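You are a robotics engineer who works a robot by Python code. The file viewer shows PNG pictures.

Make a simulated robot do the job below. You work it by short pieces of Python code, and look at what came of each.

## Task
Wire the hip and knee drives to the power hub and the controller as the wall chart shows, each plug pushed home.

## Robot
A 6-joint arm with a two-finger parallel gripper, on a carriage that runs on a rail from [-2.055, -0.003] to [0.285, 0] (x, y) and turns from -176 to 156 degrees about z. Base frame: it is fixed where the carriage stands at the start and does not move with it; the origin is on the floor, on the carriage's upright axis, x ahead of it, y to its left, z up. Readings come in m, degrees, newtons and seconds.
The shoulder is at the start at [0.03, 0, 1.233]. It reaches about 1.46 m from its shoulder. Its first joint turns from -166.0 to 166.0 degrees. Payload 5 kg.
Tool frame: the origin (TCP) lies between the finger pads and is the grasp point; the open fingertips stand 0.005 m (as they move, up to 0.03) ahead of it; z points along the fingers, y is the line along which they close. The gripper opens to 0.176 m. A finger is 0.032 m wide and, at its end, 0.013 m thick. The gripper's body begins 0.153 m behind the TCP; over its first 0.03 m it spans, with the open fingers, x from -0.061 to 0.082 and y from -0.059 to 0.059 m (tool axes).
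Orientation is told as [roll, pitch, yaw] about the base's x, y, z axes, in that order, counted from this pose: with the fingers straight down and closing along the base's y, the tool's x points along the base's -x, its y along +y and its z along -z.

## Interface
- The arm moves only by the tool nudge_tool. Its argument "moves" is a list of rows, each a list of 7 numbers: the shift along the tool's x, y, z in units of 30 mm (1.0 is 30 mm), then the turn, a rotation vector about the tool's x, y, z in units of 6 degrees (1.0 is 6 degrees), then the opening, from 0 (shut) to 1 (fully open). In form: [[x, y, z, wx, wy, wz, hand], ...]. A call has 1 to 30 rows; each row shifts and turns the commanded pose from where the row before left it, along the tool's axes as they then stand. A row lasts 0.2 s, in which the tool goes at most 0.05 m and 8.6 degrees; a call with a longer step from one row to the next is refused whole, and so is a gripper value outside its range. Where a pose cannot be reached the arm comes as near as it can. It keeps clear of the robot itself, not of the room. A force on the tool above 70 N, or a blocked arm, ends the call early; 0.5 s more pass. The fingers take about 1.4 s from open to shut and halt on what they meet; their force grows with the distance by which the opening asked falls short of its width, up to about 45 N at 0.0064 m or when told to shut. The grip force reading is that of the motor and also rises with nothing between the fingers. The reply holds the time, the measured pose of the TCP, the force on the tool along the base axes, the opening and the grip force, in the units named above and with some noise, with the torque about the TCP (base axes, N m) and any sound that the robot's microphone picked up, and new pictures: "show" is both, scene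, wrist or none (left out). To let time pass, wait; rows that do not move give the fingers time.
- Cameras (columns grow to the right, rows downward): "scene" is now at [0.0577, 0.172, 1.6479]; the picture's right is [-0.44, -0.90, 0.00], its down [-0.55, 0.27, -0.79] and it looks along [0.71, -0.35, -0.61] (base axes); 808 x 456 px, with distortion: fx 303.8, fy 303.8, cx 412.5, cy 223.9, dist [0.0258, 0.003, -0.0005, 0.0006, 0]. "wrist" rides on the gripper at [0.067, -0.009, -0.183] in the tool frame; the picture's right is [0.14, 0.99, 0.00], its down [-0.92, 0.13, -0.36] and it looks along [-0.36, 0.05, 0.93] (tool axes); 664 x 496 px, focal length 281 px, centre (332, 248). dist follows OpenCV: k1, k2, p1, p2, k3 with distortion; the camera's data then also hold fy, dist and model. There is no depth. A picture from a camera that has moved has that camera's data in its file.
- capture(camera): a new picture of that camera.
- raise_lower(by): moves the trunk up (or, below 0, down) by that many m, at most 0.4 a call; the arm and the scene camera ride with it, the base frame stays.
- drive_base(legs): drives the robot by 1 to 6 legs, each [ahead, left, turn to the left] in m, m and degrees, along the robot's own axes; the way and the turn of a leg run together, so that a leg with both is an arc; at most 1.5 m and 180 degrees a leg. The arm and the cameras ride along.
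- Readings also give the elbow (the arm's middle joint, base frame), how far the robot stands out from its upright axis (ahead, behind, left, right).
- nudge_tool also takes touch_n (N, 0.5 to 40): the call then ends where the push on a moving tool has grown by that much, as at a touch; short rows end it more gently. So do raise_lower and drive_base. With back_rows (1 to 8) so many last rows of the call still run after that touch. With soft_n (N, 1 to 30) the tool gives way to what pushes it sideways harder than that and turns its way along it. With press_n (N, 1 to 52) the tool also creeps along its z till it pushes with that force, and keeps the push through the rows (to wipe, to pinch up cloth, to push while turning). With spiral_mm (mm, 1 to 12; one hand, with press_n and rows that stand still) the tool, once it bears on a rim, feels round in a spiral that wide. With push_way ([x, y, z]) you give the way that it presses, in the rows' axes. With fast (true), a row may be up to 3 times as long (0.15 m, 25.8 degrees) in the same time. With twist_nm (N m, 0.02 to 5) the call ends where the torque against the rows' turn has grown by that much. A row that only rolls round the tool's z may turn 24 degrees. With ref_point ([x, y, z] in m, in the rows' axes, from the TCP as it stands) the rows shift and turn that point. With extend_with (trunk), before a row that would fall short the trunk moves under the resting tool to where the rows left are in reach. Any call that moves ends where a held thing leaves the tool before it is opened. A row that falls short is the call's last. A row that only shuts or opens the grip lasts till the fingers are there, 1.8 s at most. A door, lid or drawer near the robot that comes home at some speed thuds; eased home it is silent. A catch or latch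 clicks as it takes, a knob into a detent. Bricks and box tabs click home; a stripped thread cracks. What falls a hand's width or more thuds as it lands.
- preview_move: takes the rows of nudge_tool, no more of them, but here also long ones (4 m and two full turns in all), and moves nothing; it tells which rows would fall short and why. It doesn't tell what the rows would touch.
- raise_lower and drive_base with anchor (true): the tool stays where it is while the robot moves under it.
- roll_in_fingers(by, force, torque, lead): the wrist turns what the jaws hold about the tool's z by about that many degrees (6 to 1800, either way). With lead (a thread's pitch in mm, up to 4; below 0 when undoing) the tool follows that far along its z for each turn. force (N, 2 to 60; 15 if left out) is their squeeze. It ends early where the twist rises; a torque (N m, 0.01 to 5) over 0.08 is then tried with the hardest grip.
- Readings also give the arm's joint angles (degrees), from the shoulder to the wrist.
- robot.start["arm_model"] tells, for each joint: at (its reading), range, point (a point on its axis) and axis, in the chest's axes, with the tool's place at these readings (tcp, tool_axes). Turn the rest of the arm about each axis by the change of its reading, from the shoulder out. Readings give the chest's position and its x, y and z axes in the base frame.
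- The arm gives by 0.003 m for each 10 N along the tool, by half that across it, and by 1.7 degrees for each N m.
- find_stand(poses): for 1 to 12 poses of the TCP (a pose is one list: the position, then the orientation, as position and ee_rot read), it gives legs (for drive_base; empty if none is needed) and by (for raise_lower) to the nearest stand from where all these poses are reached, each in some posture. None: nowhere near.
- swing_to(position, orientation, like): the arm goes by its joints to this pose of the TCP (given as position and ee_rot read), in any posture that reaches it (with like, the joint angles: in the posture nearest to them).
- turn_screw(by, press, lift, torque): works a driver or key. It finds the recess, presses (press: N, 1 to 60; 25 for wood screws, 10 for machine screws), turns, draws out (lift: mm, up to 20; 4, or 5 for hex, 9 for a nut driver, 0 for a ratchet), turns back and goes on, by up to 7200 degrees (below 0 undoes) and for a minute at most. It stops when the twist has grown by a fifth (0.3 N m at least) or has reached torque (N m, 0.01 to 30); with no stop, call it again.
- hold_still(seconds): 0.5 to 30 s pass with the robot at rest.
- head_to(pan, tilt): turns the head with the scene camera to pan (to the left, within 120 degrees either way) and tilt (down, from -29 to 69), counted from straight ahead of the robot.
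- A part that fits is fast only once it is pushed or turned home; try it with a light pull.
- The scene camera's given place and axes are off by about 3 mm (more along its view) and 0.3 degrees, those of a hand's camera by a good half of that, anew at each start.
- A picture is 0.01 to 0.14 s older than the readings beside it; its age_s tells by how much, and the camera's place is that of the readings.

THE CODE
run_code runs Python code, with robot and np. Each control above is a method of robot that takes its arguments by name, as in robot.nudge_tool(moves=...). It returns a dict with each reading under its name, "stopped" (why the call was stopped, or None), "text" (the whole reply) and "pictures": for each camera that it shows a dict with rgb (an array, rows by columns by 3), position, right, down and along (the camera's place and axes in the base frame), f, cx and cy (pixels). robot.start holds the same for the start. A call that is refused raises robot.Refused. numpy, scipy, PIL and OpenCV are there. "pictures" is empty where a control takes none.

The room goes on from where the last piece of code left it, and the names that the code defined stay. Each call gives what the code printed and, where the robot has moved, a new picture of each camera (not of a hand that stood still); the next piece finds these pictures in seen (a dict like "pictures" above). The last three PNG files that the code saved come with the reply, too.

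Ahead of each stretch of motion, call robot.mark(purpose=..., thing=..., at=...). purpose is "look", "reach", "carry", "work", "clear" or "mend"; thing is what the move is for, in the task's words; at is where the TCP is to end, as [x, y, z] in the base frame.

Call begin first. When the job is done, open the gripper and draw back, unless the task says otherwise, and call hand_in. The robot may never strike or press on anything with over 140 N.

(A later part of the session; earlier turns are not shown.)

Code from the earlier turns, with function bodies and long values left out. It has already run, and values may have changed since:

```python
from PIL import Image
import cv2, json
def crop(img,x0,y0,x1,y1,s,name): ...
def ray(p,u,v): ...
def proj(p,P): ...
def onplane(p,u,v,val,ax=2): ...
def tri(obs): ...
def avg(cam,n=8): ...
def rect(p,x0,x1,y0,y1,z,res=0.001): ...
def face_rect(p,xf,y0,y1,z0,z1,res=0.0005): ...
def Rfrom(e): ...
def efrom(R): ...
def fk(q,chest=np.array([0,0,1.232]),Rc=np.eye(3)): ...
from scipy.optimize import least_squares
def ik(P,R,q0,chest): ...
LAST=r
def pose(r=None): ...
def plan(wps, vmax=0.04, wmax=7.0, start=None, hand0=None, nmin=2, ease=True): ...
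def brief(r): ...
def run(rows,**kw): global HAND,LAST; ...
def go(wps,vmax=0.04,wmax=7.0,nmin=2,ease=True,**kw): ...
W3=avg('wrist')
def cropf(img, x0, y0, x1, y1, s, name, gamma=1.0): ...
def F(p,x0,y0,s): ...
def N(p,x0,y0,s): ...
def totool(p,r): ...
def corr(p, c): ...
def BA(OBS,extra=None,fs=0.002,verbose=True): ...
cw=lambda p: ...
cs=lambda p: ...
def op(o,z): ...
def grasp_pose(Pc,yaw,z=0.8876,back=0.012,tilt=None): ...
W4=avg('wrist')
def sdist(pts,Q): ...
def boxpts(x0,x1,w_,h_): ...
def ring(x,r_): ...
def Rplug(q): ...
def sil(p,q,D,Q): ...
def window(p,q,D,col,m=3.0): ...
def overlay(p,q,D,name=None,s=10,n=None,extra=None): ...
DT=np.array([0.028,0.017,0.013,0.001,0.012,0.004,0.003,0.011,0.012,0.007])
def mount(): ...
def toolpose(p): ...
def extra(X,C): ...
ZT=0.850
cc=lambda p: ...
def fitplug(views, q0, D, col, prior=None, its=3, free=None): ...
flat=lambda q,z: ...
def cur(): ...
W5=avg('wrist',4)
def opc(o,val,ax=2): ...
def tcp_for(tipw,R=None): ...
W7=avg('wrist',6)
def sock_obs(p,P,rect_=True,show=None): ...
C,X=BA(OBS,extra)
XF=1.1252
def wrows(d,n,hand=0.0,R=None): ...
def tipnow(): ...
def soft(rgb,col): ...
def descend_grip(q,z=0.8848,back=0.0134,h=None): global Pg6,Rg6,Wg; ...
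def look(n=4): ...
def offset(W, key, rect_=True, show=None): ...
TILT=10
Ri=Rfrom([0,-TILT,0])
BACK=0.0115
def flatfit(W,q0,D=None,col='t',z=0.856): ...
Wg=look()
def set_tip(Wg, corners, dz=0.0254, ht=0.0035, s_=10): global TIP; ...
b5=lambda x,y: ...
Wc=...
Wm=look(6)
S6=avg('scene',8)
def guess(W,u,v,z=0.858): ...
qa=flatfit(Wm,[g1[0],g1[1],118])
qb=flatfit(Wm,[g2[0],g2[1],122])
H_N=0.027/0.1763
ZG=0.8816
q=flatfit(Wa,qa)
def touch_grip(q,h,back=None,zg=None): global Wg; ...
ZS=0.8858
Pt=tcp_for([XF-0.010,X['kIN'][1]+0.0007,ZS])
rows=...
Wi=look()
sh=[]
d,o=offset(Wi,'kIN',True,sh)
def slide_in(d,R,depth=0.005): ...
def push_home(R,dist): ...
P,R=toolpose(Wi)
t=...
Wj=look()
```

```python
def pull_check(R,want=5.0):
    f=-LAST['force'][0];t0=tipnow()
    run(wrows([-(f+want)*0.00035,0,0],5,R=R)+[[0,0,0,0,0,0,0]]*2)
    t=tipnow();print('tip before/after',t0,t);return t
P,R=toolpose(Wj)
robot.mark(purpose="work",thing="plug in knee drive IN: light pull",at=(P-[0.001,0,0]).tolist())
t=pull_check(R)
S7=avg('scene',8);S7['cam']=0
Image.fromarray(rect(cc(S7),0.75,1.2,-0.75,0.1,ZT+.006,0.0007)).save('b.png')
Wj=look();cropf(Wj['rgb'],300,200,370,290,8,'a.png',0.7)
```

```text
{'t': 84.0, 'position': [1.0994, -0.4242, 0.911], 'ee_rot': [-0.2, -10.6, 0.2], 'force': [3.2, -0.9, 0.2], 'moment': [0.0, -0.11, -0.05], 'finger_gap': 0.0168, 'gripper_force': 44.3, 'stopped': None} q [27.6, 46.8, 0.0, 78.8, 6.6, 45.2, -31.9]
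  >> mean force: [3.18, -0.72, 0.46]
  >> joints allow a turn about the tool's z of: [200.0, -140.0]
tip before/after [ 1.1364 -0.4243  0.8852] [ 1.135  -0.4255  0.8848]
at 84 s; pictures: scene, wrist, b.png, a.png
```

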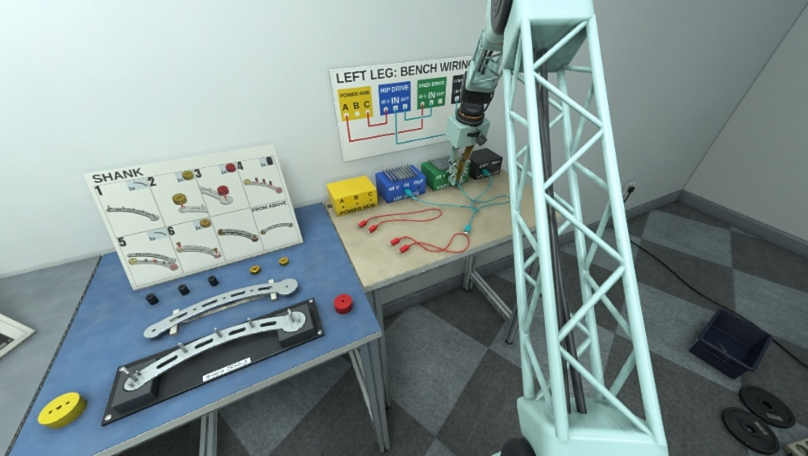

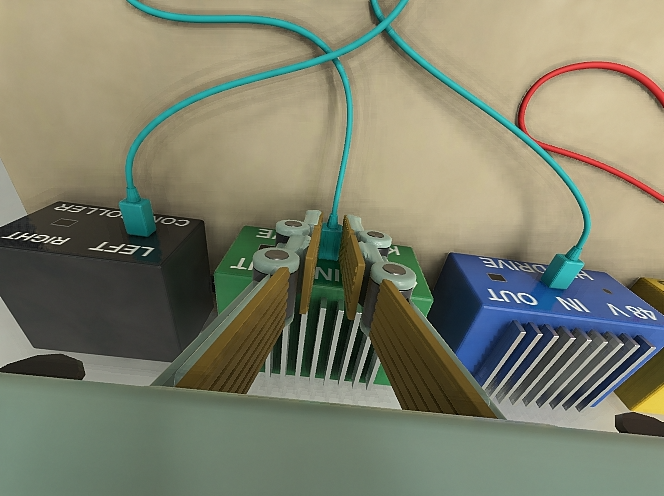

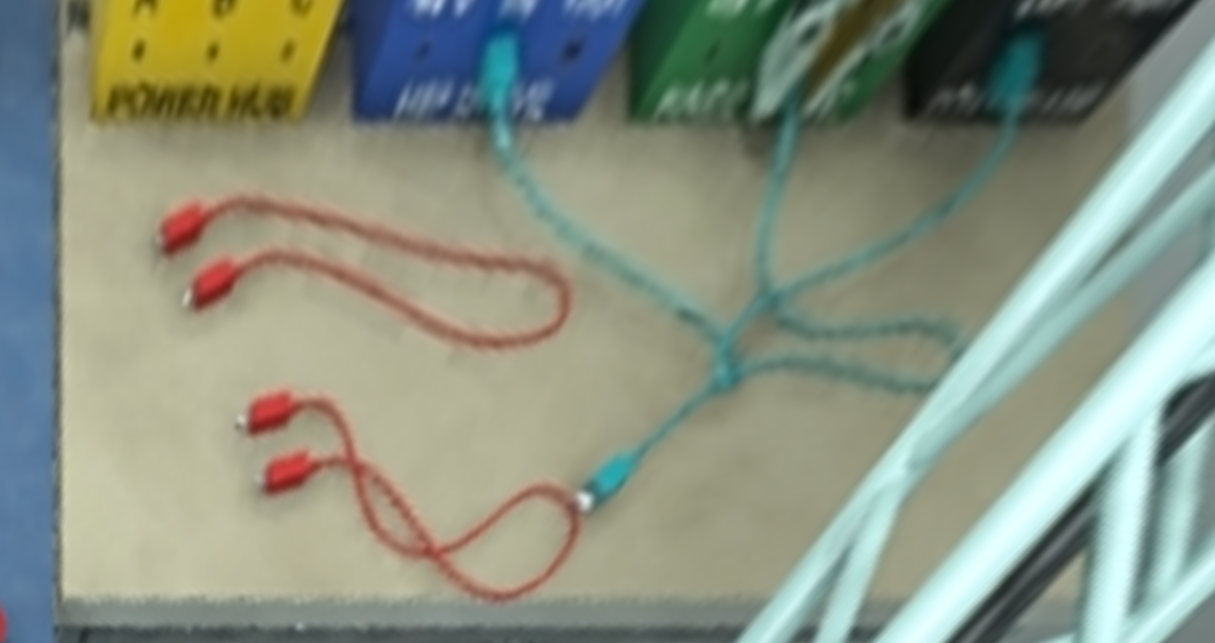

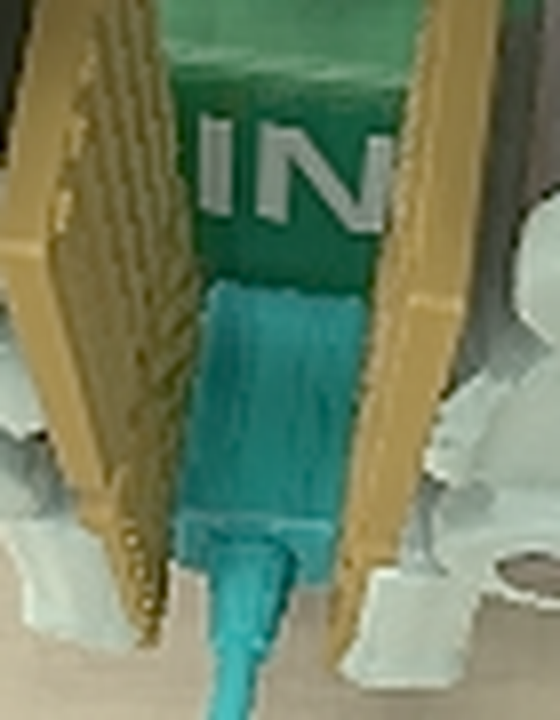

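```python
def release_to(thing_from,thing_to,qn,h,zvia=0.975,hover=0.028):
    global Wc
    P,R=cur()
    robot.mark(purpose="clear",thing=thing_from,at=(P+[-0.018,0,0.035]).tolist())
    run([[0,0,0,0,0,0,h]])
    Wc=look(3);P,R=toolpose(Wc)
    Pg,Rg=grasp_pose(qn,qn[-1],z=ZG,back=BACK)
    robot.mark(purpose="reach",thing=thing_to,at=Pg.tolist())
    mid=(P+Pg)/2;mid[2]=zvia
    rows=plan([(P+[-0.018,0,0.035],Rfrom([0,-TILT,0]),h),(mid,Rfrom([0,-TILT,qn[-1]*0.5]),h),(Pg+[0,0,hover+0.02],Rfrom([0,-TILT,qn[-1]*0.97]),h),(Pg+[0,0,hover],Rg,h)],vmax=0.035,wmax=7.9,start=(P,R))
    pv=robot.preview_move(moves=rows[:30])['text'];print(len(rows),pv)
    if 'every row' in pv: run(rows)
release_to("plug in knee drive IN","second teal lead's other plug",[0.864,-0.3245,133],H_N)
Wa=look()
q=flatfit(Wa,[0.864,-0.3245,133])
overlay(cc(Wa),q,DT,'a.png',n=60)
cropf(Wc['rgb'],285,195,385,305,6,'b.png',0.7)
```

```text
{'t': 84.8, 'position': [1.0981, -0.4235, 0.9105], 'ee_rot': [-0.1, -10.2, 0.0], 'force': [0.7, 0.0, 0.4], 'moment': [-0.03, 0.0, 0.0], 'finger_gap': 0.0268, 'gripper_force': 0.0, 'stopped': None} q [27.6, 46.9, 0.0, 78.4, 6.5, 45.9, -31.8]
  >> mean force: [1.45, -0.3, 0.54]
  >> joints allow a turn about the tool's z of: [200.0, -140.0]
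25 every row is in reach
{'t': 90.3, 'position': [0.8714, -0.3326, 0.9087], 'ee_rot': [0.0, -10.0, 133.4], 'force': [0.4, 0.1, 0.2], 'moment': [-0.03, -0.02, -0.02], 'finger_gap': 0.0268, 'gripper_force': 0.0, 'stopped': None} q [28.7, 37.1, 0.0, 100.5, 3.9, 52.0, -164.7]
  >> joints allow a turn about the tool's z of: [330.0, 0.0]
plug [  0.8651  -0.3234   0.856   -0.0046  -0.0009 131.2022] 0.173
at 90 s; pictures: scene, wrist, a.png, b.png
```

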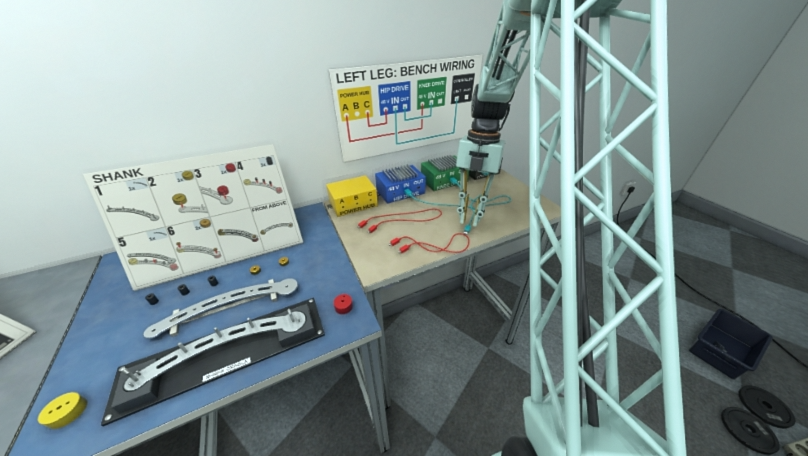

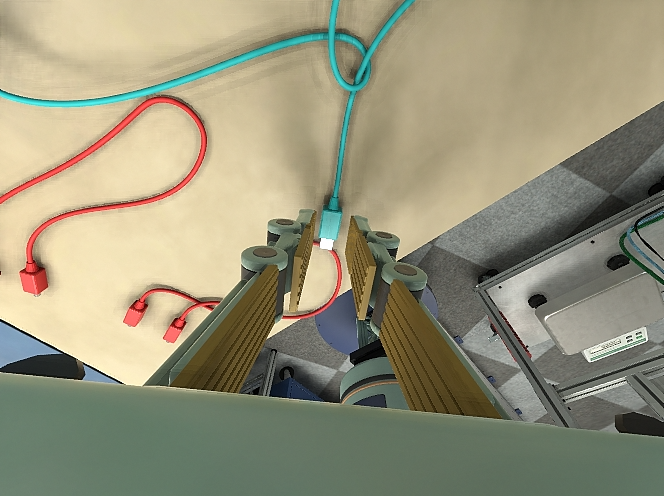

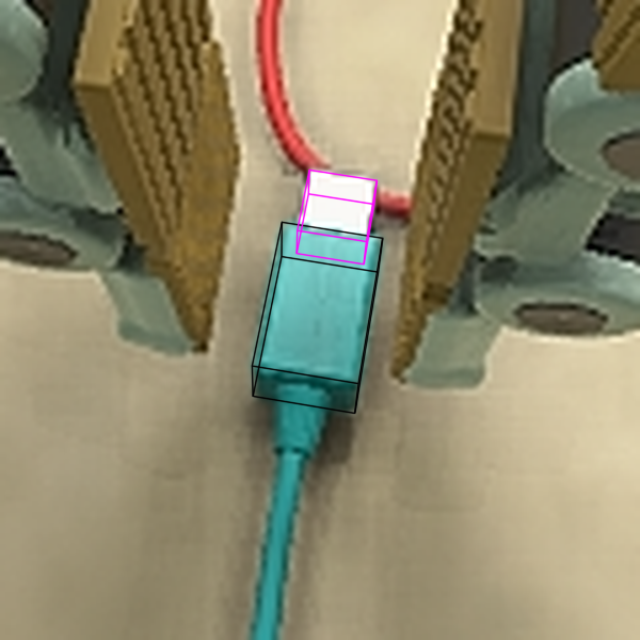

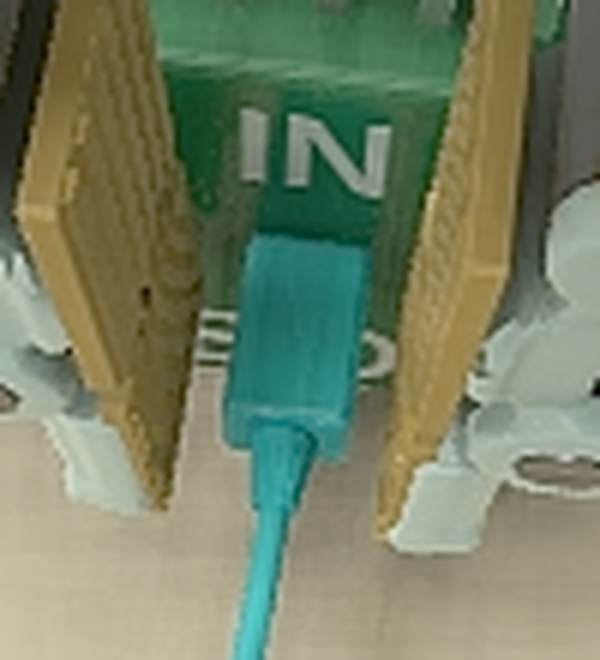

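```python
touch_grip(q,H_N)
cropf(Wg['rgb'],285,205,385,305,10,'a.png')
```

```text
{'t': 92.8, 'position': [0.8739, -0.3341, 0.8832], 'ee_rot': [0.1, -10.0, 130.9], 'force': [-1.5, 0.1, 0.4], 'moment': [0.0, -0.01, -0.02], 'finger_gap': 0.0268, 'gripper_force': 0.1, 'stopped': "stopped in row 9: the force on the tool changed by as much as was asked; the commanded pose now lies on the row's line, as far along as the tool got"} q [28.9, 38.9, 0.0, 100.9, 4.4, 49.6, -163.0]
  >> joints allow a turn about the tool's z of: [330.0, -10.0]
  >> stopped in row 9: the force on the tool changed by as much as was asked; the commanded pose now lies on the row's line, as far along as the tool got
touch z 0.8823981307399996
{'t': 93.9, 'position': [0.874, -0.3341, 0.8832], 'ee_rot': [0.1, -10.0, 130.9], 'force': [-0.1, 0.0, -0.2], 'moment': [-0.01, -0.02, 0.0], 'finger_gap': 0.0169, 'gripper_force': 44.6, 'stopped': None} q [28.9, 38.9, 0.0, 100.9, 4.4, 49.6, -163.0]
  >> joints allow a turn about the tool's z of: [330.0, -10.0]
[ 0.8721 -0.333   0.8816] [ -0.0063  -9.957  130.9599] aim [ 0.8727 -0.3321  0.8816]
at 94 s; pictures: scene, wrist, a.png
```

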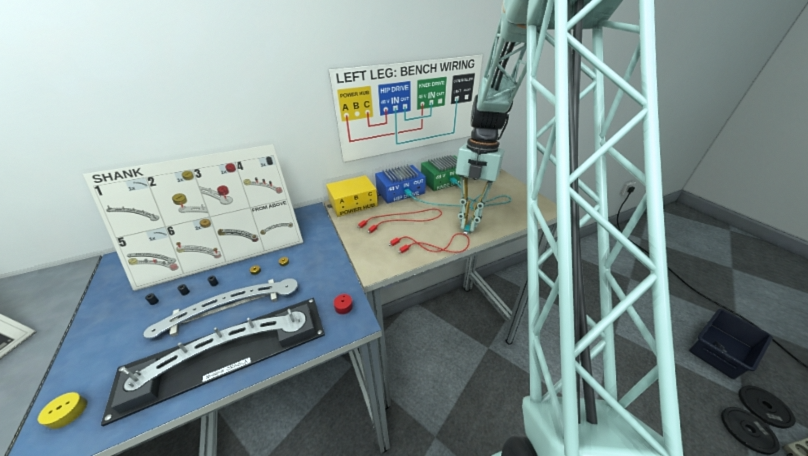

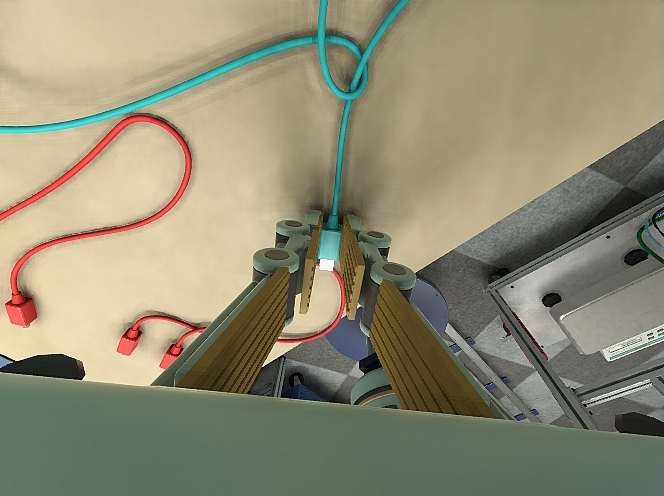

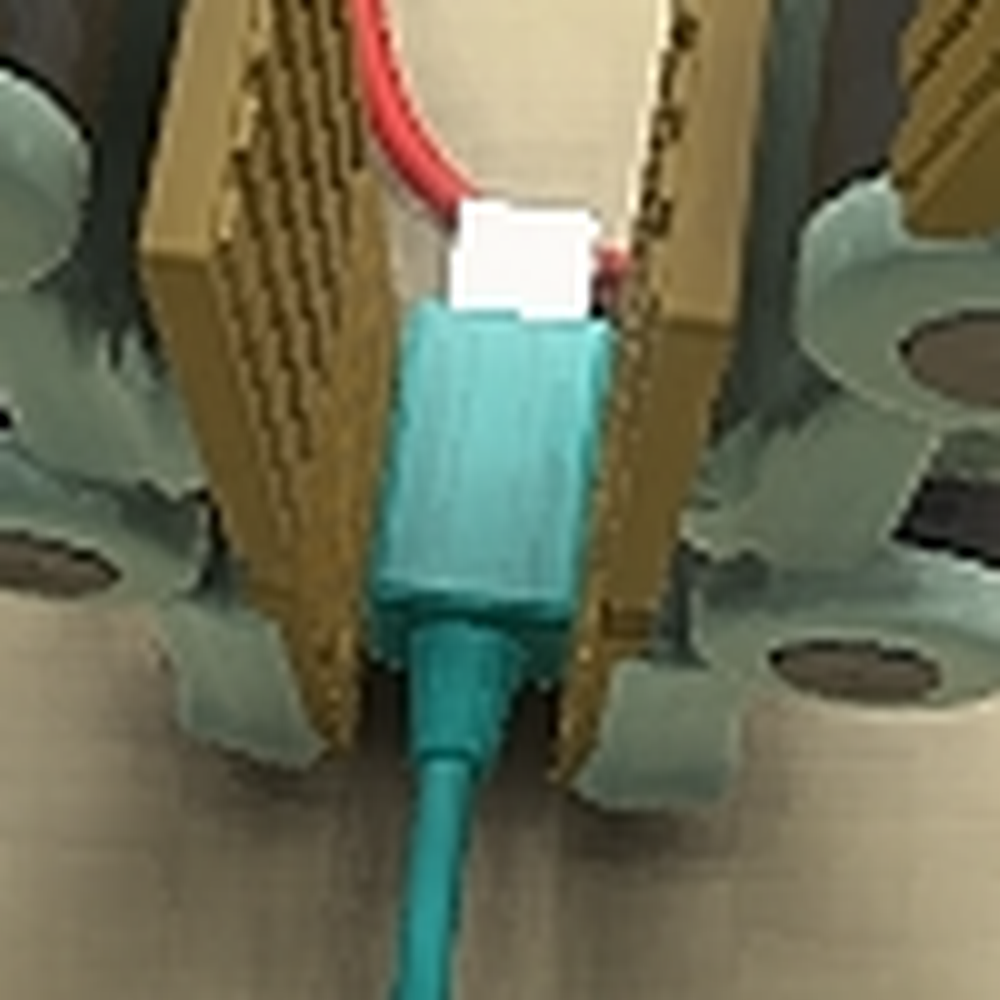

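```python
set_tip(Wg,[(461,199),(599,219)])
P,R=cur()
Pt=tcp_for([XF-0.010,X['hOUT'][1]+0.0007,0.8855])
robot.mark(purpose="carry",thing="second teal lead's plug to hip drive OUT",at=tcp_for([XF,X['hOUT'][1],ZS]).tolist())
rows=plan([(P+[0.008,0.003,0.028],Rfrom([0,-TILT,124]),0),([0.93,-0.305,0.925],Rfrom([0,-TILT,92]),0),([1.005,-0.292,0.925],Rfrom([0,-TILT,42]),0),(Pt+[-0.014,-0.002,0.005],Rfrom([0,-TILT,4]),0),(Pt,Ri,0)],vmax=0.012,wmax=6,start=(P,R),ease=False)
print(len(rows));run(rows,touch_n=5)
Wi=look();sh=[]
d,o=offset(Wi,'hOUT',True,sh)
cropf(Wi['rgb'],300,190,370,290,10,'a.png',0.8);Image.fromarray(sh[0]).save('b.png')
```

```text
TIP [-0.0327 -0.      0.0315]
24
{'t': 103.9, 'position': [1.0781, -0.281, 0.9101], 'ee_rot': [-0.4, -10.1, 0.2], 'force': [0.5, 0.4, 0.3], 'moment': [0.06, 0.05, -0.01], 'finger_gap': 0.0174, 'gripper_force': 44.3, 'stopped': None} q [19.3, 41.2, 0.0, 91.1, 4.9, 38.2, -23.2]
  >> joints allow a turn about the tool's z of: [190.0, -150.0]
tool [ 1.0786 -0.28    0.9099] [-0.4694 -9.9455  0.4677] tip [ 1.1162 -0.28    0.8845] socket [ 1.1252 -0.2789  0.8846] 0.85 socket-tip mm [8.9902 1.0893 0.1816]
at 104 s; pictures: scene, wrist, a.png, b.png
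```

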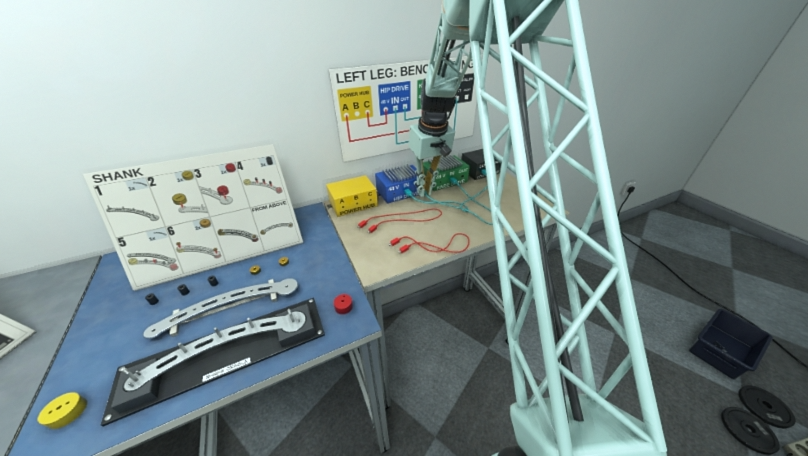

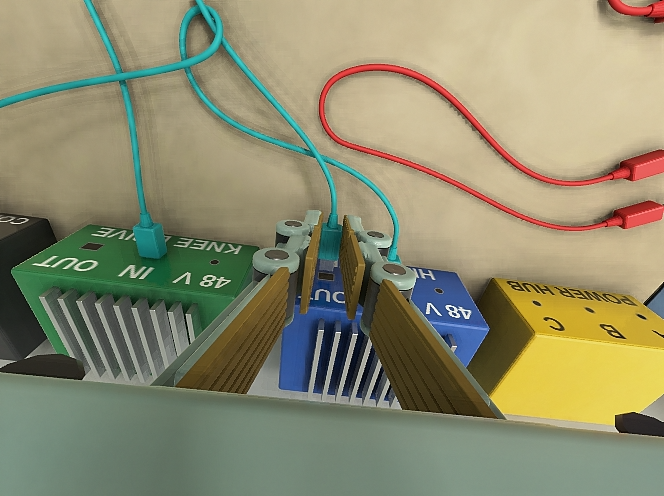

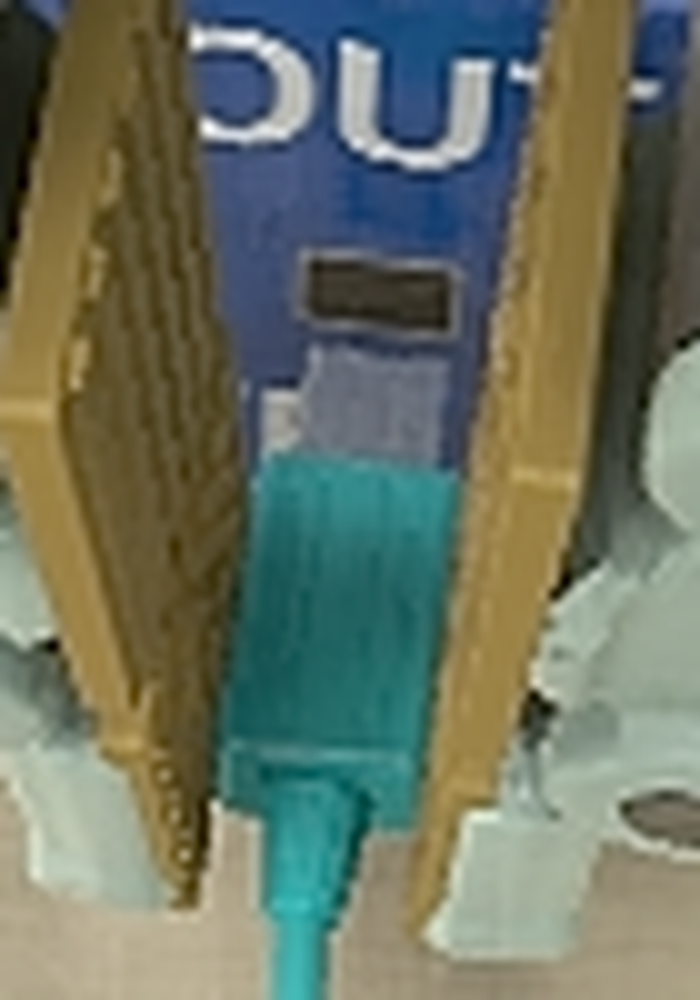

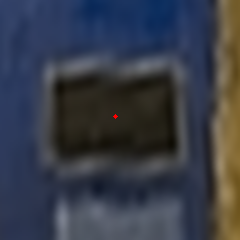

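```python
P,R=toolpose(Wi);d[2]=0.0007;d[1]=0.0009
robot.mark(purpose="work",thing="second teal lead's plug into hip drive OUT",at=tcp_for([XF+0.011,-0.279,ZS]).tolist())
t=slide_in(d,R)
if not LAST['stopped']:
    t=push_home(R,1.1355-t[0]+0.007)
    if 'snap' in LAST['text']: t=pull_check(R,6.5)
Wj=look()
cropf(Wj['rgb'],300,200,370,290,10,'a.png',0.7)
```

```text
{'t': 106.3, 'position': [1.0918, -0.279, 0.9107], 'ee_rot': [-0.1, -9.9, 0.0], 'force': [-0.2, 0.2, -3.8], 'moment': [0.02, 0.04, 0.01], 'finger_gap': 0.0174, 'gripper_force': 44.9, 'stopped': "stopped in row 7: the force on the tool changed by as much as was asked; the commanded pose now lies on the row's line, as far along as the tool got"} q [19.0, 42.2, 0.0, 88.9, 4.8, 39.6, -22.4]
  >> joints allow a turn about the tool's z of: [190.0, -150.0]
  >> stopped in row 7: the force on the tool changed by as much as was asked; the commanded pose now lies on the row's line, as far along as the tool got
tip [ 1.1292 -0.2791  0.8842]
at 106 s; pictures: scene, wrist, a.png
```

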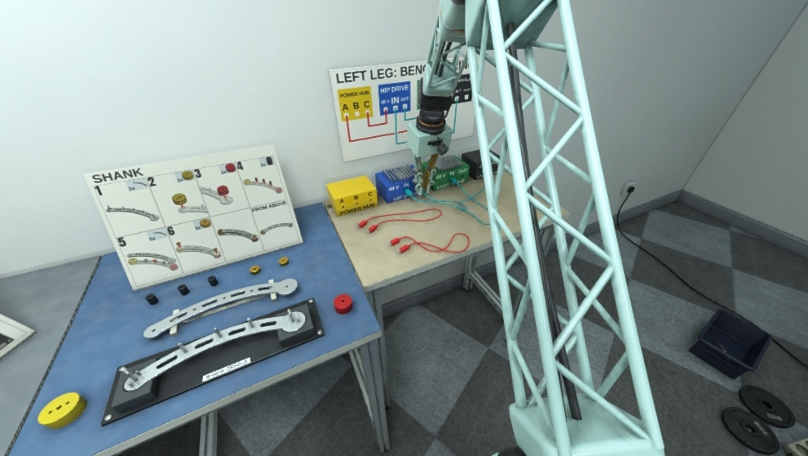

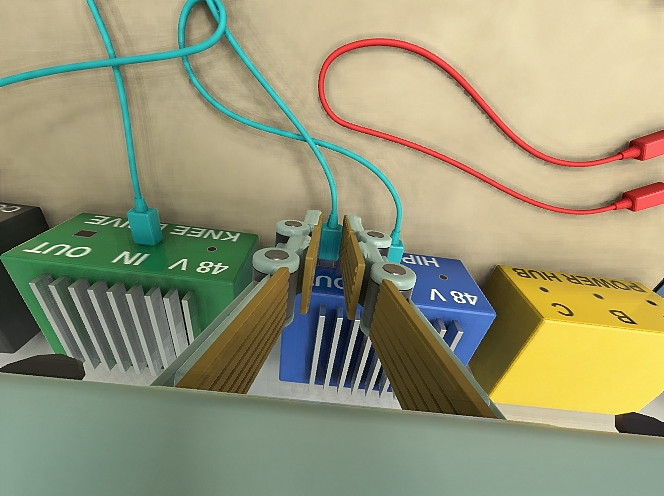

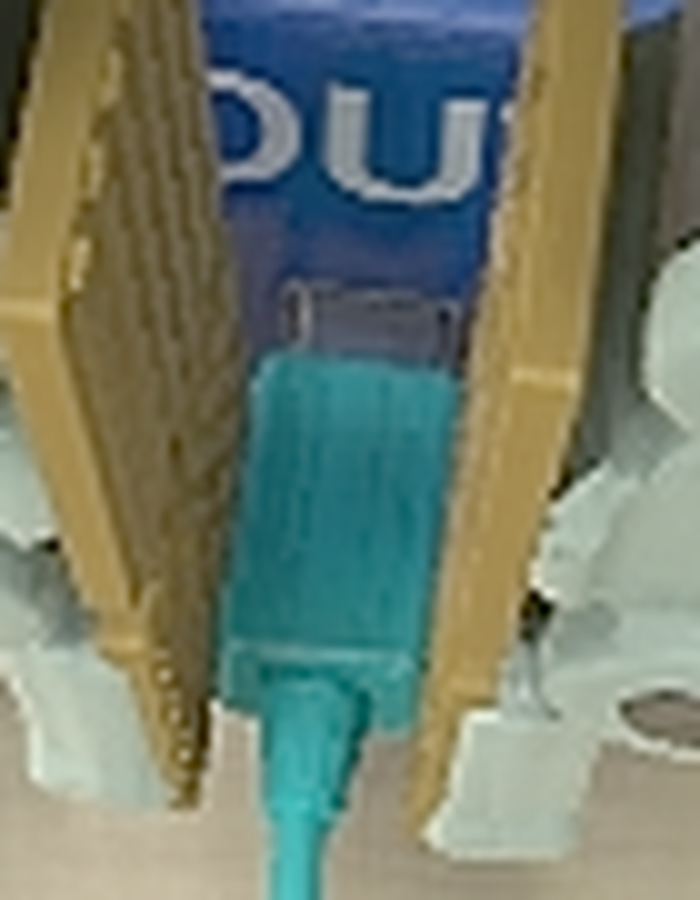

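```python
P,R=toolpose(Wj)
run(wrows([0.001,0,-0.001],1,R=R)+wrows([1.1355-t[0]+0.006,0,0],9,R=R),touch_n=26);t=tipnow();print(t)
if 'snap' in LAST['text']: t=pull_check(R,6.5)
Wj=look()
cropf(Wj['rgb'],300,200,370,290,10,'a.png',0.7)
S8=avg('scene',8);S8['cam']=0
Image.fromarray(rect(cc(S8),0.75,1.2,-0.75,0.1,ZT+.006,0.0007)).save('b.png')
```

```text
{'t': 108.6, 'position': [1.1017, -0.279, 0.9106], 'ee_rot': [0.0, -9.0, 0.0], 'force': [-20.4, 1.0, 2.2], 'moment': [0.02, 0.57, -0.01], 'finger_gap': 0.0174, 'gripper_force': 44.6, 'stopped': None} q [18.7, 43.2, 0.0, 86.7, 4.3, 41.8, -21.6]
  >> joints allow a turn about the tool's z of: [190.0, -150.0]
  >> heard: snap
[ 1.1361 -0.279   0.8843]
{'t': 110.1, 'position': [1.0995, -0.2785, 0.9088], 'ee_rot': [-0.2, -10.1, 0.0], 'force': [4.7, 0.6, -1.6], 'moment': [0.03, -0.03, 0.02], 'finger_gap': 0.0168, 'gripper_force': 44.3, 'stopped': None} q [18.9, 42.5, 0.0, 88.3, 5.0, 39.5, -22.5]
  >> mean force: [5.15, -0.21, -1.96]
  >> joints allow a turn about the tool's z of: [190.0, -150.0]
tip before/after [ 1.1361 -0.279   0.8843] [ 1.1364 -0.2789  0.8849]
at 110 s; pictures: scene, wrist, a.png, b.png
```

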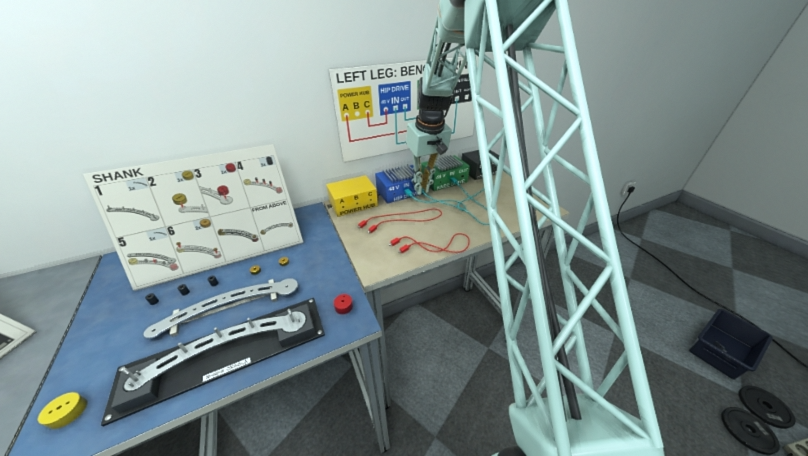

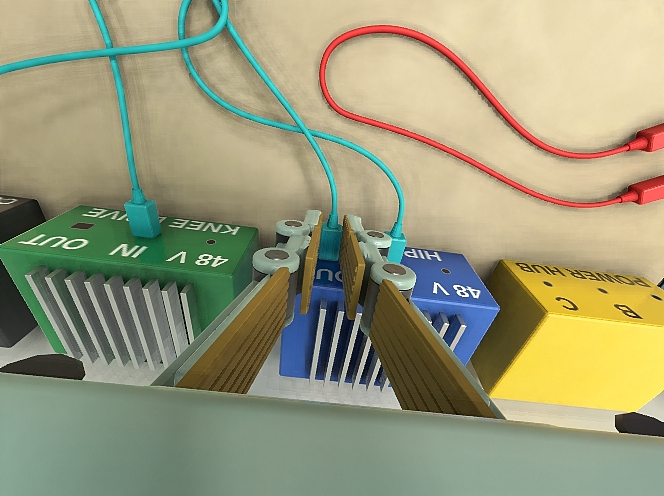

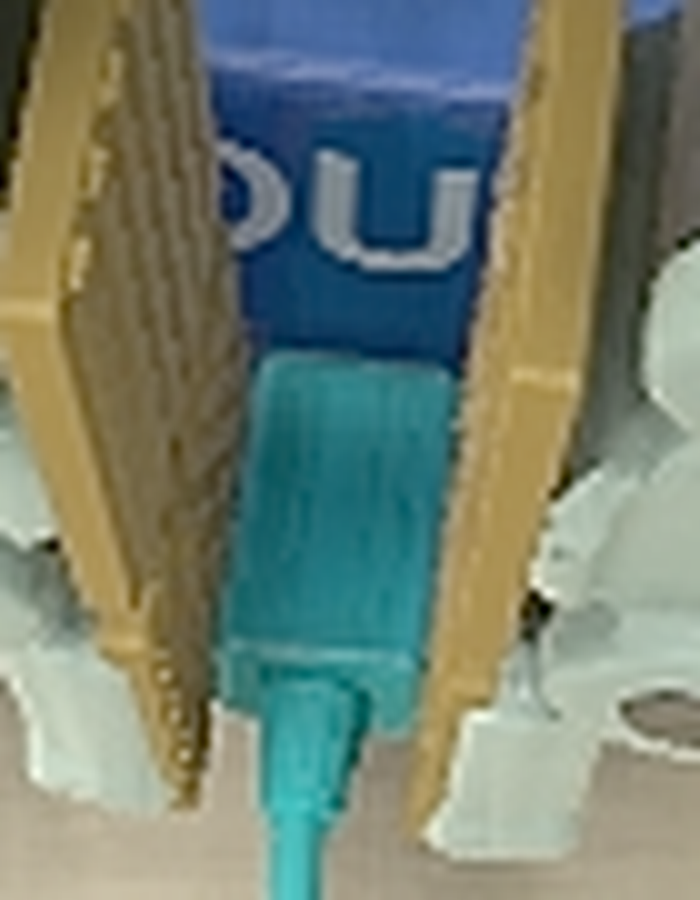

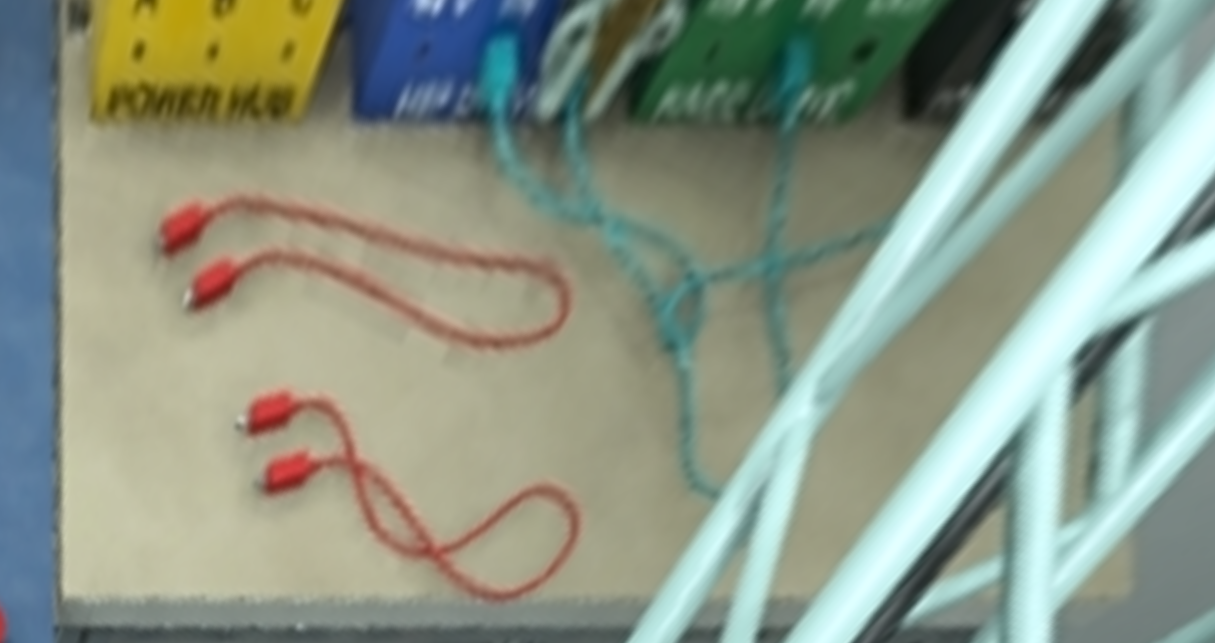

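```python
DR=np.array([0.028,0.014,0.014,0.001,0.011,0.004,0.003,0.010,0.0055,0.0055])
b5=lambda x,y:np.array([1.2-y*0.0007,0.1-x*0.0007])
qr={'r1a':np.r_[b5(184,227),0.857,0,0,128],'r1b':np.r_[b5(213,283),0.857,0,0,128],'r2a':np.r_[b5(270,412),0.857,0,0,108],'r2b':np.r_[b5(287,472),0.857,0,0,110]}
vr={'r1a':[Wm,Wi,W4,S6],'r1b':[Wm,Wi,Wg,W4,Wa,S6],'r2a':[W3,Wg,Wa,S6],'r2b':[W3,W4,W5,Wa,S6]}
ims=[]
for n in qr:
    row=[]
    for p in vr[n][:3]:
        row.append(cv2.resize(overlay(cc(p),qr[n],DR),(400,400)))
    ims.append(np.hstack(row))
Image.fromarray(np.vstack(ims)).save('a.png')
```

```text
at 110 s; pictures: a.png
```

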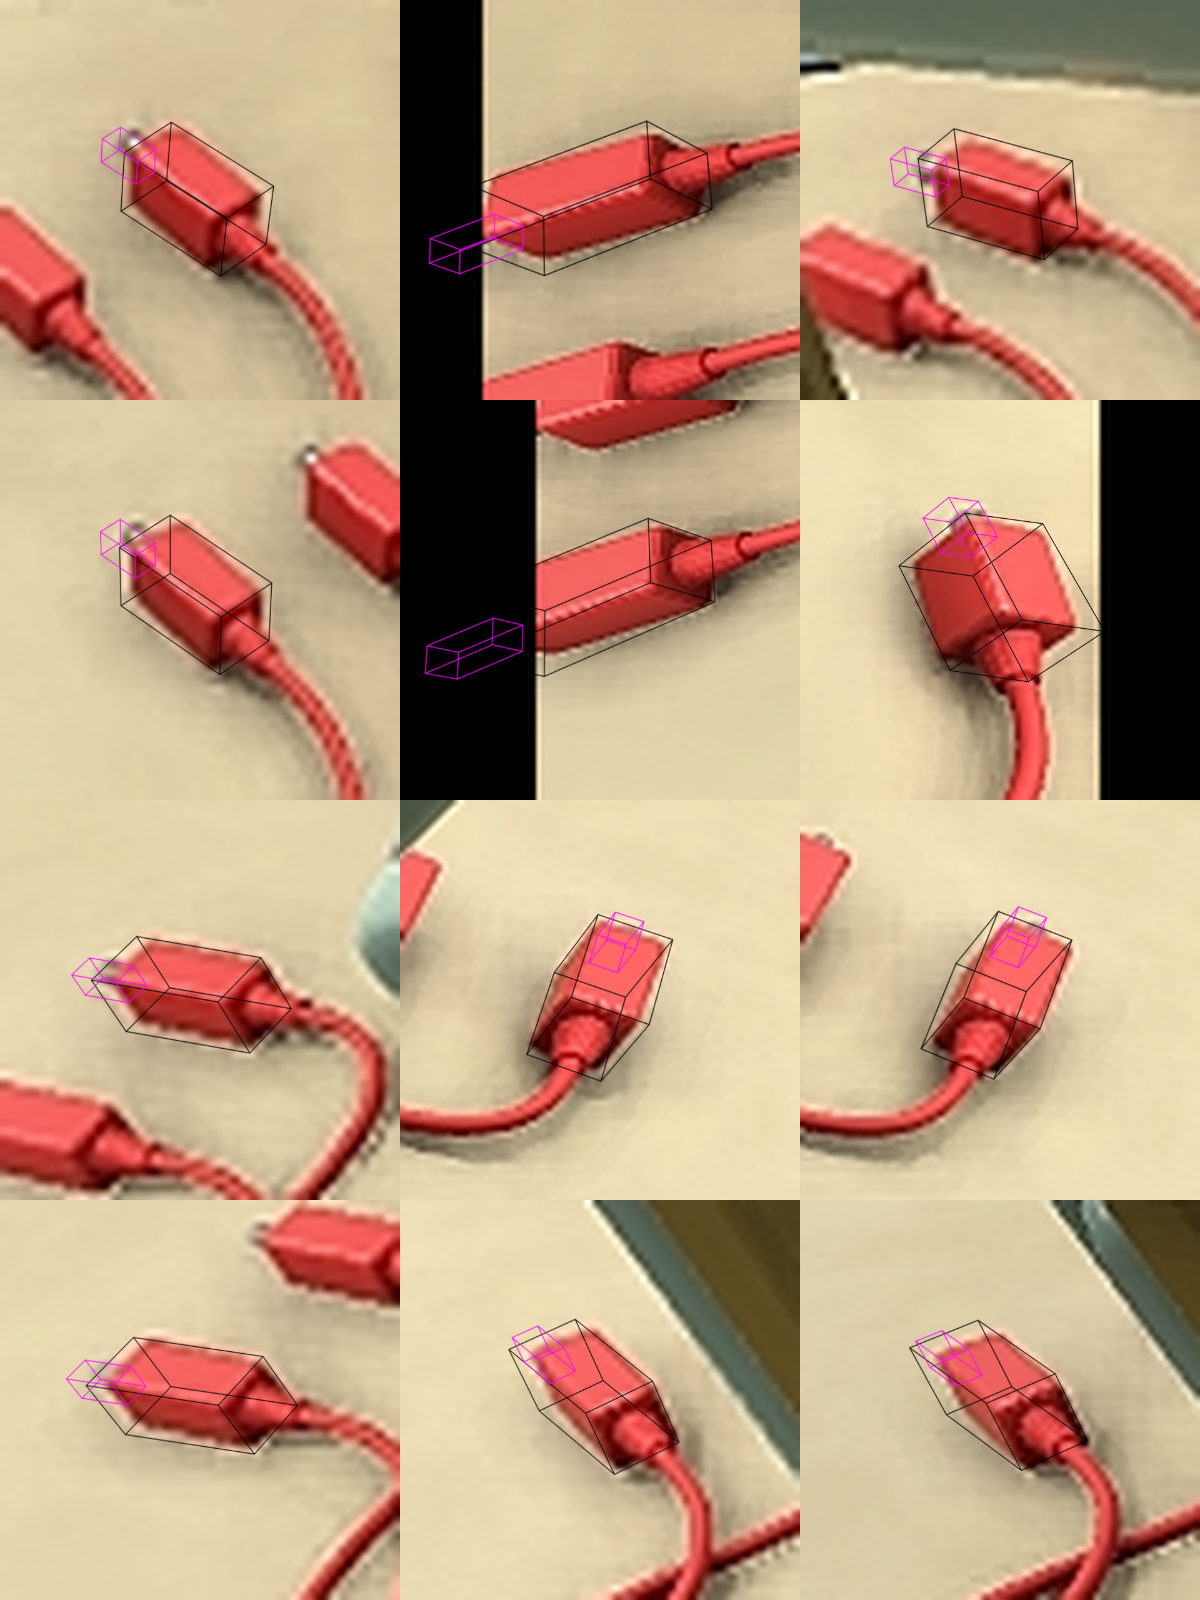

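```python
def fitdims(items,D,col):
    D=D.copy();Qs=[q.copy() for _,q in items]
    for it in range(3):
        data=[(cc(p),)+window(cc(p),q,D,col,[4,3,2.5][it]) for (p,_),q in zip(items,Qs)]
        def unpack(x):
            D2=D.copy();D2[:3]=x[:3]/1000;D2[5:7]=x[3:5]/1000
            return D2,[np.array([x[5+3*i]/1000,x[6+3*i]/1000,ZT+D2[2]/2,0,0,x[7+3*i]]) for i in range(len(items))]
        def f(x):
            D2,Q2=unpack(x)
            return np.concatenate([np.clip(0.5-sil(p,q,D2,Q)/[2.5,1.4,1.4][it],0,1)-m for (p,Q,m),q in zip(data,Q2)])
        x0=np.r_[D[:3]*1000,D[5:7]*1000,np.concatenate([[q[0]*1000,q[1]*1000,q[5]] for q in Qs])]
        s_=least_squares(f,x0,loss='soft_l1',f_scale=0.3);D,Qs=unpack(s_.x)
    return D,Qs,np.sqrt(np.mean(s_.fun**2))
items=[(Wm,qr['r1a']),(W4,qr['r1a']),(Wm,qr['r1b']),(Wg,qr['r1b']),(W3,qr['r2a']),(Wg,qr['r2a']),(W3,qr['r2b']),(W4,qr['r2b']),(W5,qr['r2b'])]
DR,Qs,e=fitdims(items,DR,'r');print(DR*1000,e);print(np.array(Qs))
Image.fromarray(np.vstack([np.hstack([cv2.resize(overlay(cc(items[i][0]),Qs[i],DR),(400,400)) for i in range(j,j+3)]) for j in(0,3,6)])).save('a.png')
it2=[(W3,np.array([0.8626,-0.33,0.856,0,0,103.5])),(W4,np.array([0.8626,-0.33,0.856,0,0,103.5])),(W5,np.array([0.8626,-0.33,0.856,0,0,103.5])),(W7,np.array([1.0015,-0.384,0.856,0,0,56])),(Wm,qa),(Wm,qb)]
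print(fitdims(it2,DT,'t')[0]*1000)
```

```text
[26.9359 13.134  13.4699  1.     11.      5.1974  2.4774 10.      5.5
  5.5   ] 0.10729531071788027
[[  1.0407  -0.0283   0.8567   0.       0.     118.659 ]
 [  1.0412  -0.0315   0.8567   0.       0.     118.9161]
 [  1.0023  -0.0492   0.8567   0.       0.     118.7727]
 [  1.001   -0.0492   0.8567   0.       0.     119.2432]
 [  0.913   -0.09     0.8567   0.       0.     105.8866]
 [  0.9113  -0.0886   0.8567   0.       0.     105.4775]
 [  0.8707  -0.1015   0.8567   0.       0.     105.8531]
 [  0.8714  -0.1023   0.8567   0.       0.     105.2259]
 [  0.8716  -0.104    0.8567   0.       0.     105.4084]]
[26.9553 17.3034 12.1002  1.     11.      5.9675  2.9294 12.     11.6
  8.    ]
at 110 s; pictures: a.png
```

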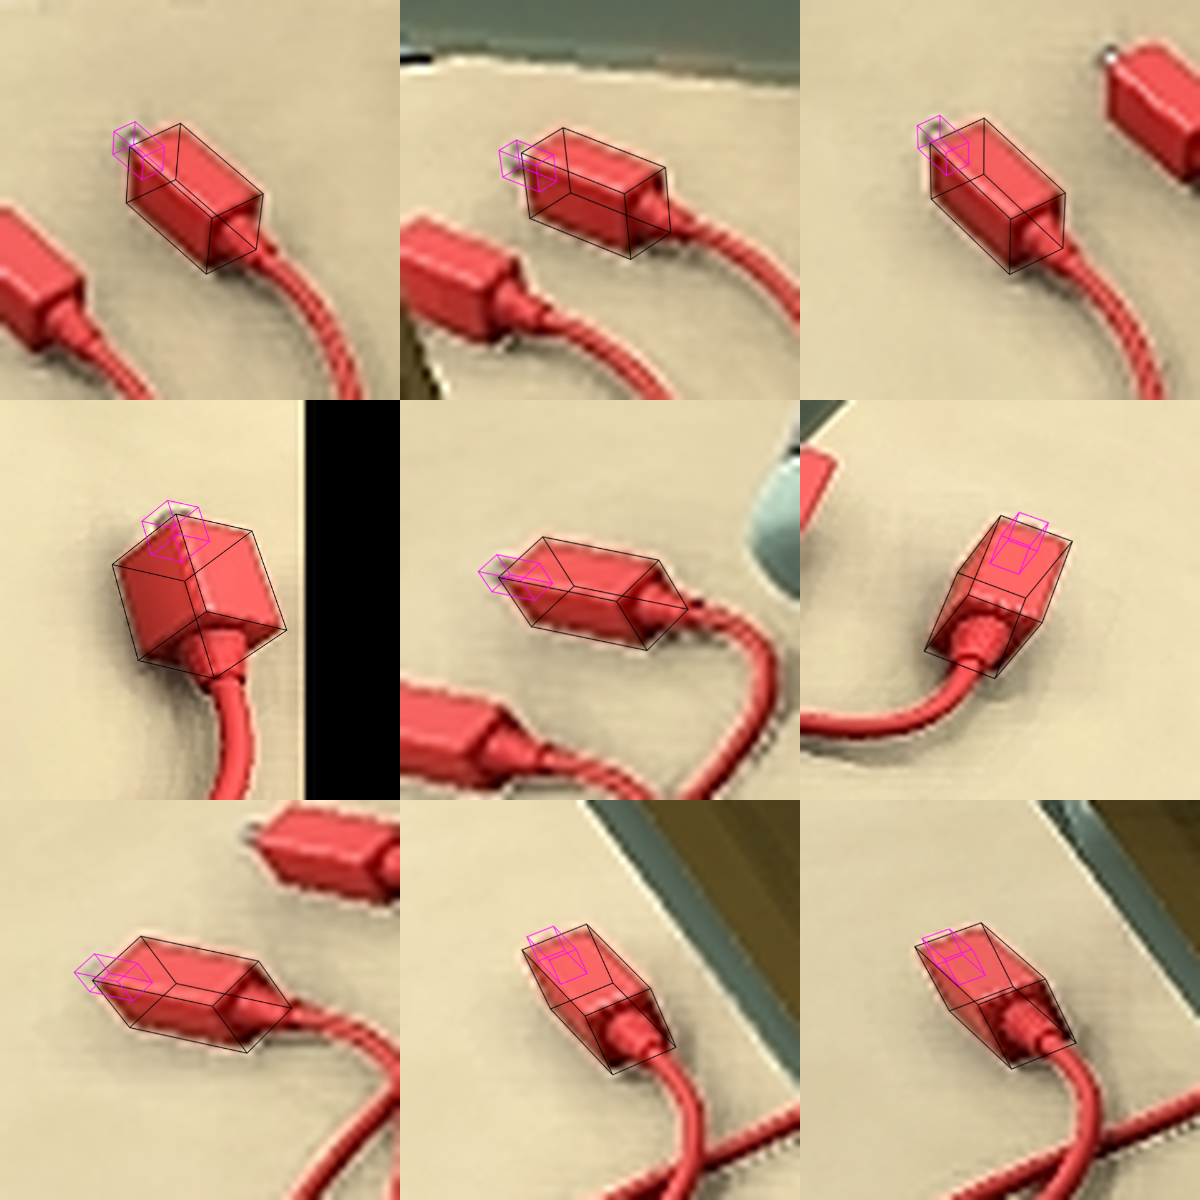

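```python
DR[:7]=[0.0264,0.013,0.013,0.001,0.011,0.0045,0.0027];DR[7]=0.0095
H_R=0.024/0.1763
def release_to(thing_from,thing_to,qn,h_rel,h,zvia=0.97,hover=0.028):
    global Wc
    P,R=cur()
    robot.mark(purpose="clear",thing=thing_from,at=(P+[-0.018,0,0.035]).tolist())
    run([[0,0,0,0,0,0,h_rel]])
    Wc=look(3);P,R=toolpose(Wc)
    Pg,Rg=grasp_pose(qn,qn[-1],z=ZG,back=BACK)
    robot.mark(purpose="reach",thing=thing_to,at=Pg.tolist())
    mid=(P+Pg)/2;mid[2]=zvia;mid[0]=min(mid[0],1.052)
    rows=plan([(P+[-0.018,0,0.035],Rfrom([0,-TILT,0]),h_rel),(mid,Rfrom([0,-TILT,qn[-1]*0.5]),h_rel),(Pg+[0,0,hover+0.02],Rfrom([0,-TILT,qn[-1]*0.97]),h),(Pg+[0,0,hover],Rg,h)],vmax=0.035,wmax=7.9,start=(P,R))
    pv=robot.preview_move(moves=rows[:30])['text'];print(len(rows),pv)
    if 'every row' in pv: run(rows)
release_to("plug in hip drive OUT","red lead's plug",[1.0407,-0.029,118.7],H_N,H_R)
Wa=look()
q=flatfit(Wa,[1.0407,-0.029,118.7],DR,'r',0.8565)
overlay(cc(Wa),q,DR,'a.png',n=50)
cropf(Wc['rgb'],245,195,385,305,6,'b.png',0.7)
```

```text
{'t': 111.3, 'position': [1.0997, -0.2785, 0.9088], 'ee_rot': [-0.2, -10.1, 0.0], 'force': [1.1, 1.0, -0.1], 'moment': [-0.01, 0.02, 0.04], 'finger_gap': 0.0268, 'gripper_force': 0.0, 'stopped': None} q [18.9, 42.6, 0.0, 88.2, 5.1, 39.6, -22.6]
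  >> mean force: [0.05, 0.16, -0.28]
  >> joints allow a turn about the tool's z of: [190.0, -150.0]
22 every row is in reach
{'t': 116.4, 'position': [1.0431, -0.0392, 0.9112], 'ee_rot': [0.1, -10.4, 118.8], 'force': [-0.6, -0.7, -0.2], 'moment': [0.01, -0.01, 0.01], 'finger_gap': 0.0239, 'gripper_force': 0.1, 'stopped': None} q [6.2, 41.9, 0.0, 89.6, 10.3, 55.0, -131.3]
  >> joints allow a turn about the tool's z of: [300.0, -40.0]
plug [  1.0428  -0.0263   0.8565  -0.0097  -0.0007 117.6554] 0.273
at 116 s; pictures: scene, wrist, a.png, b.png
```

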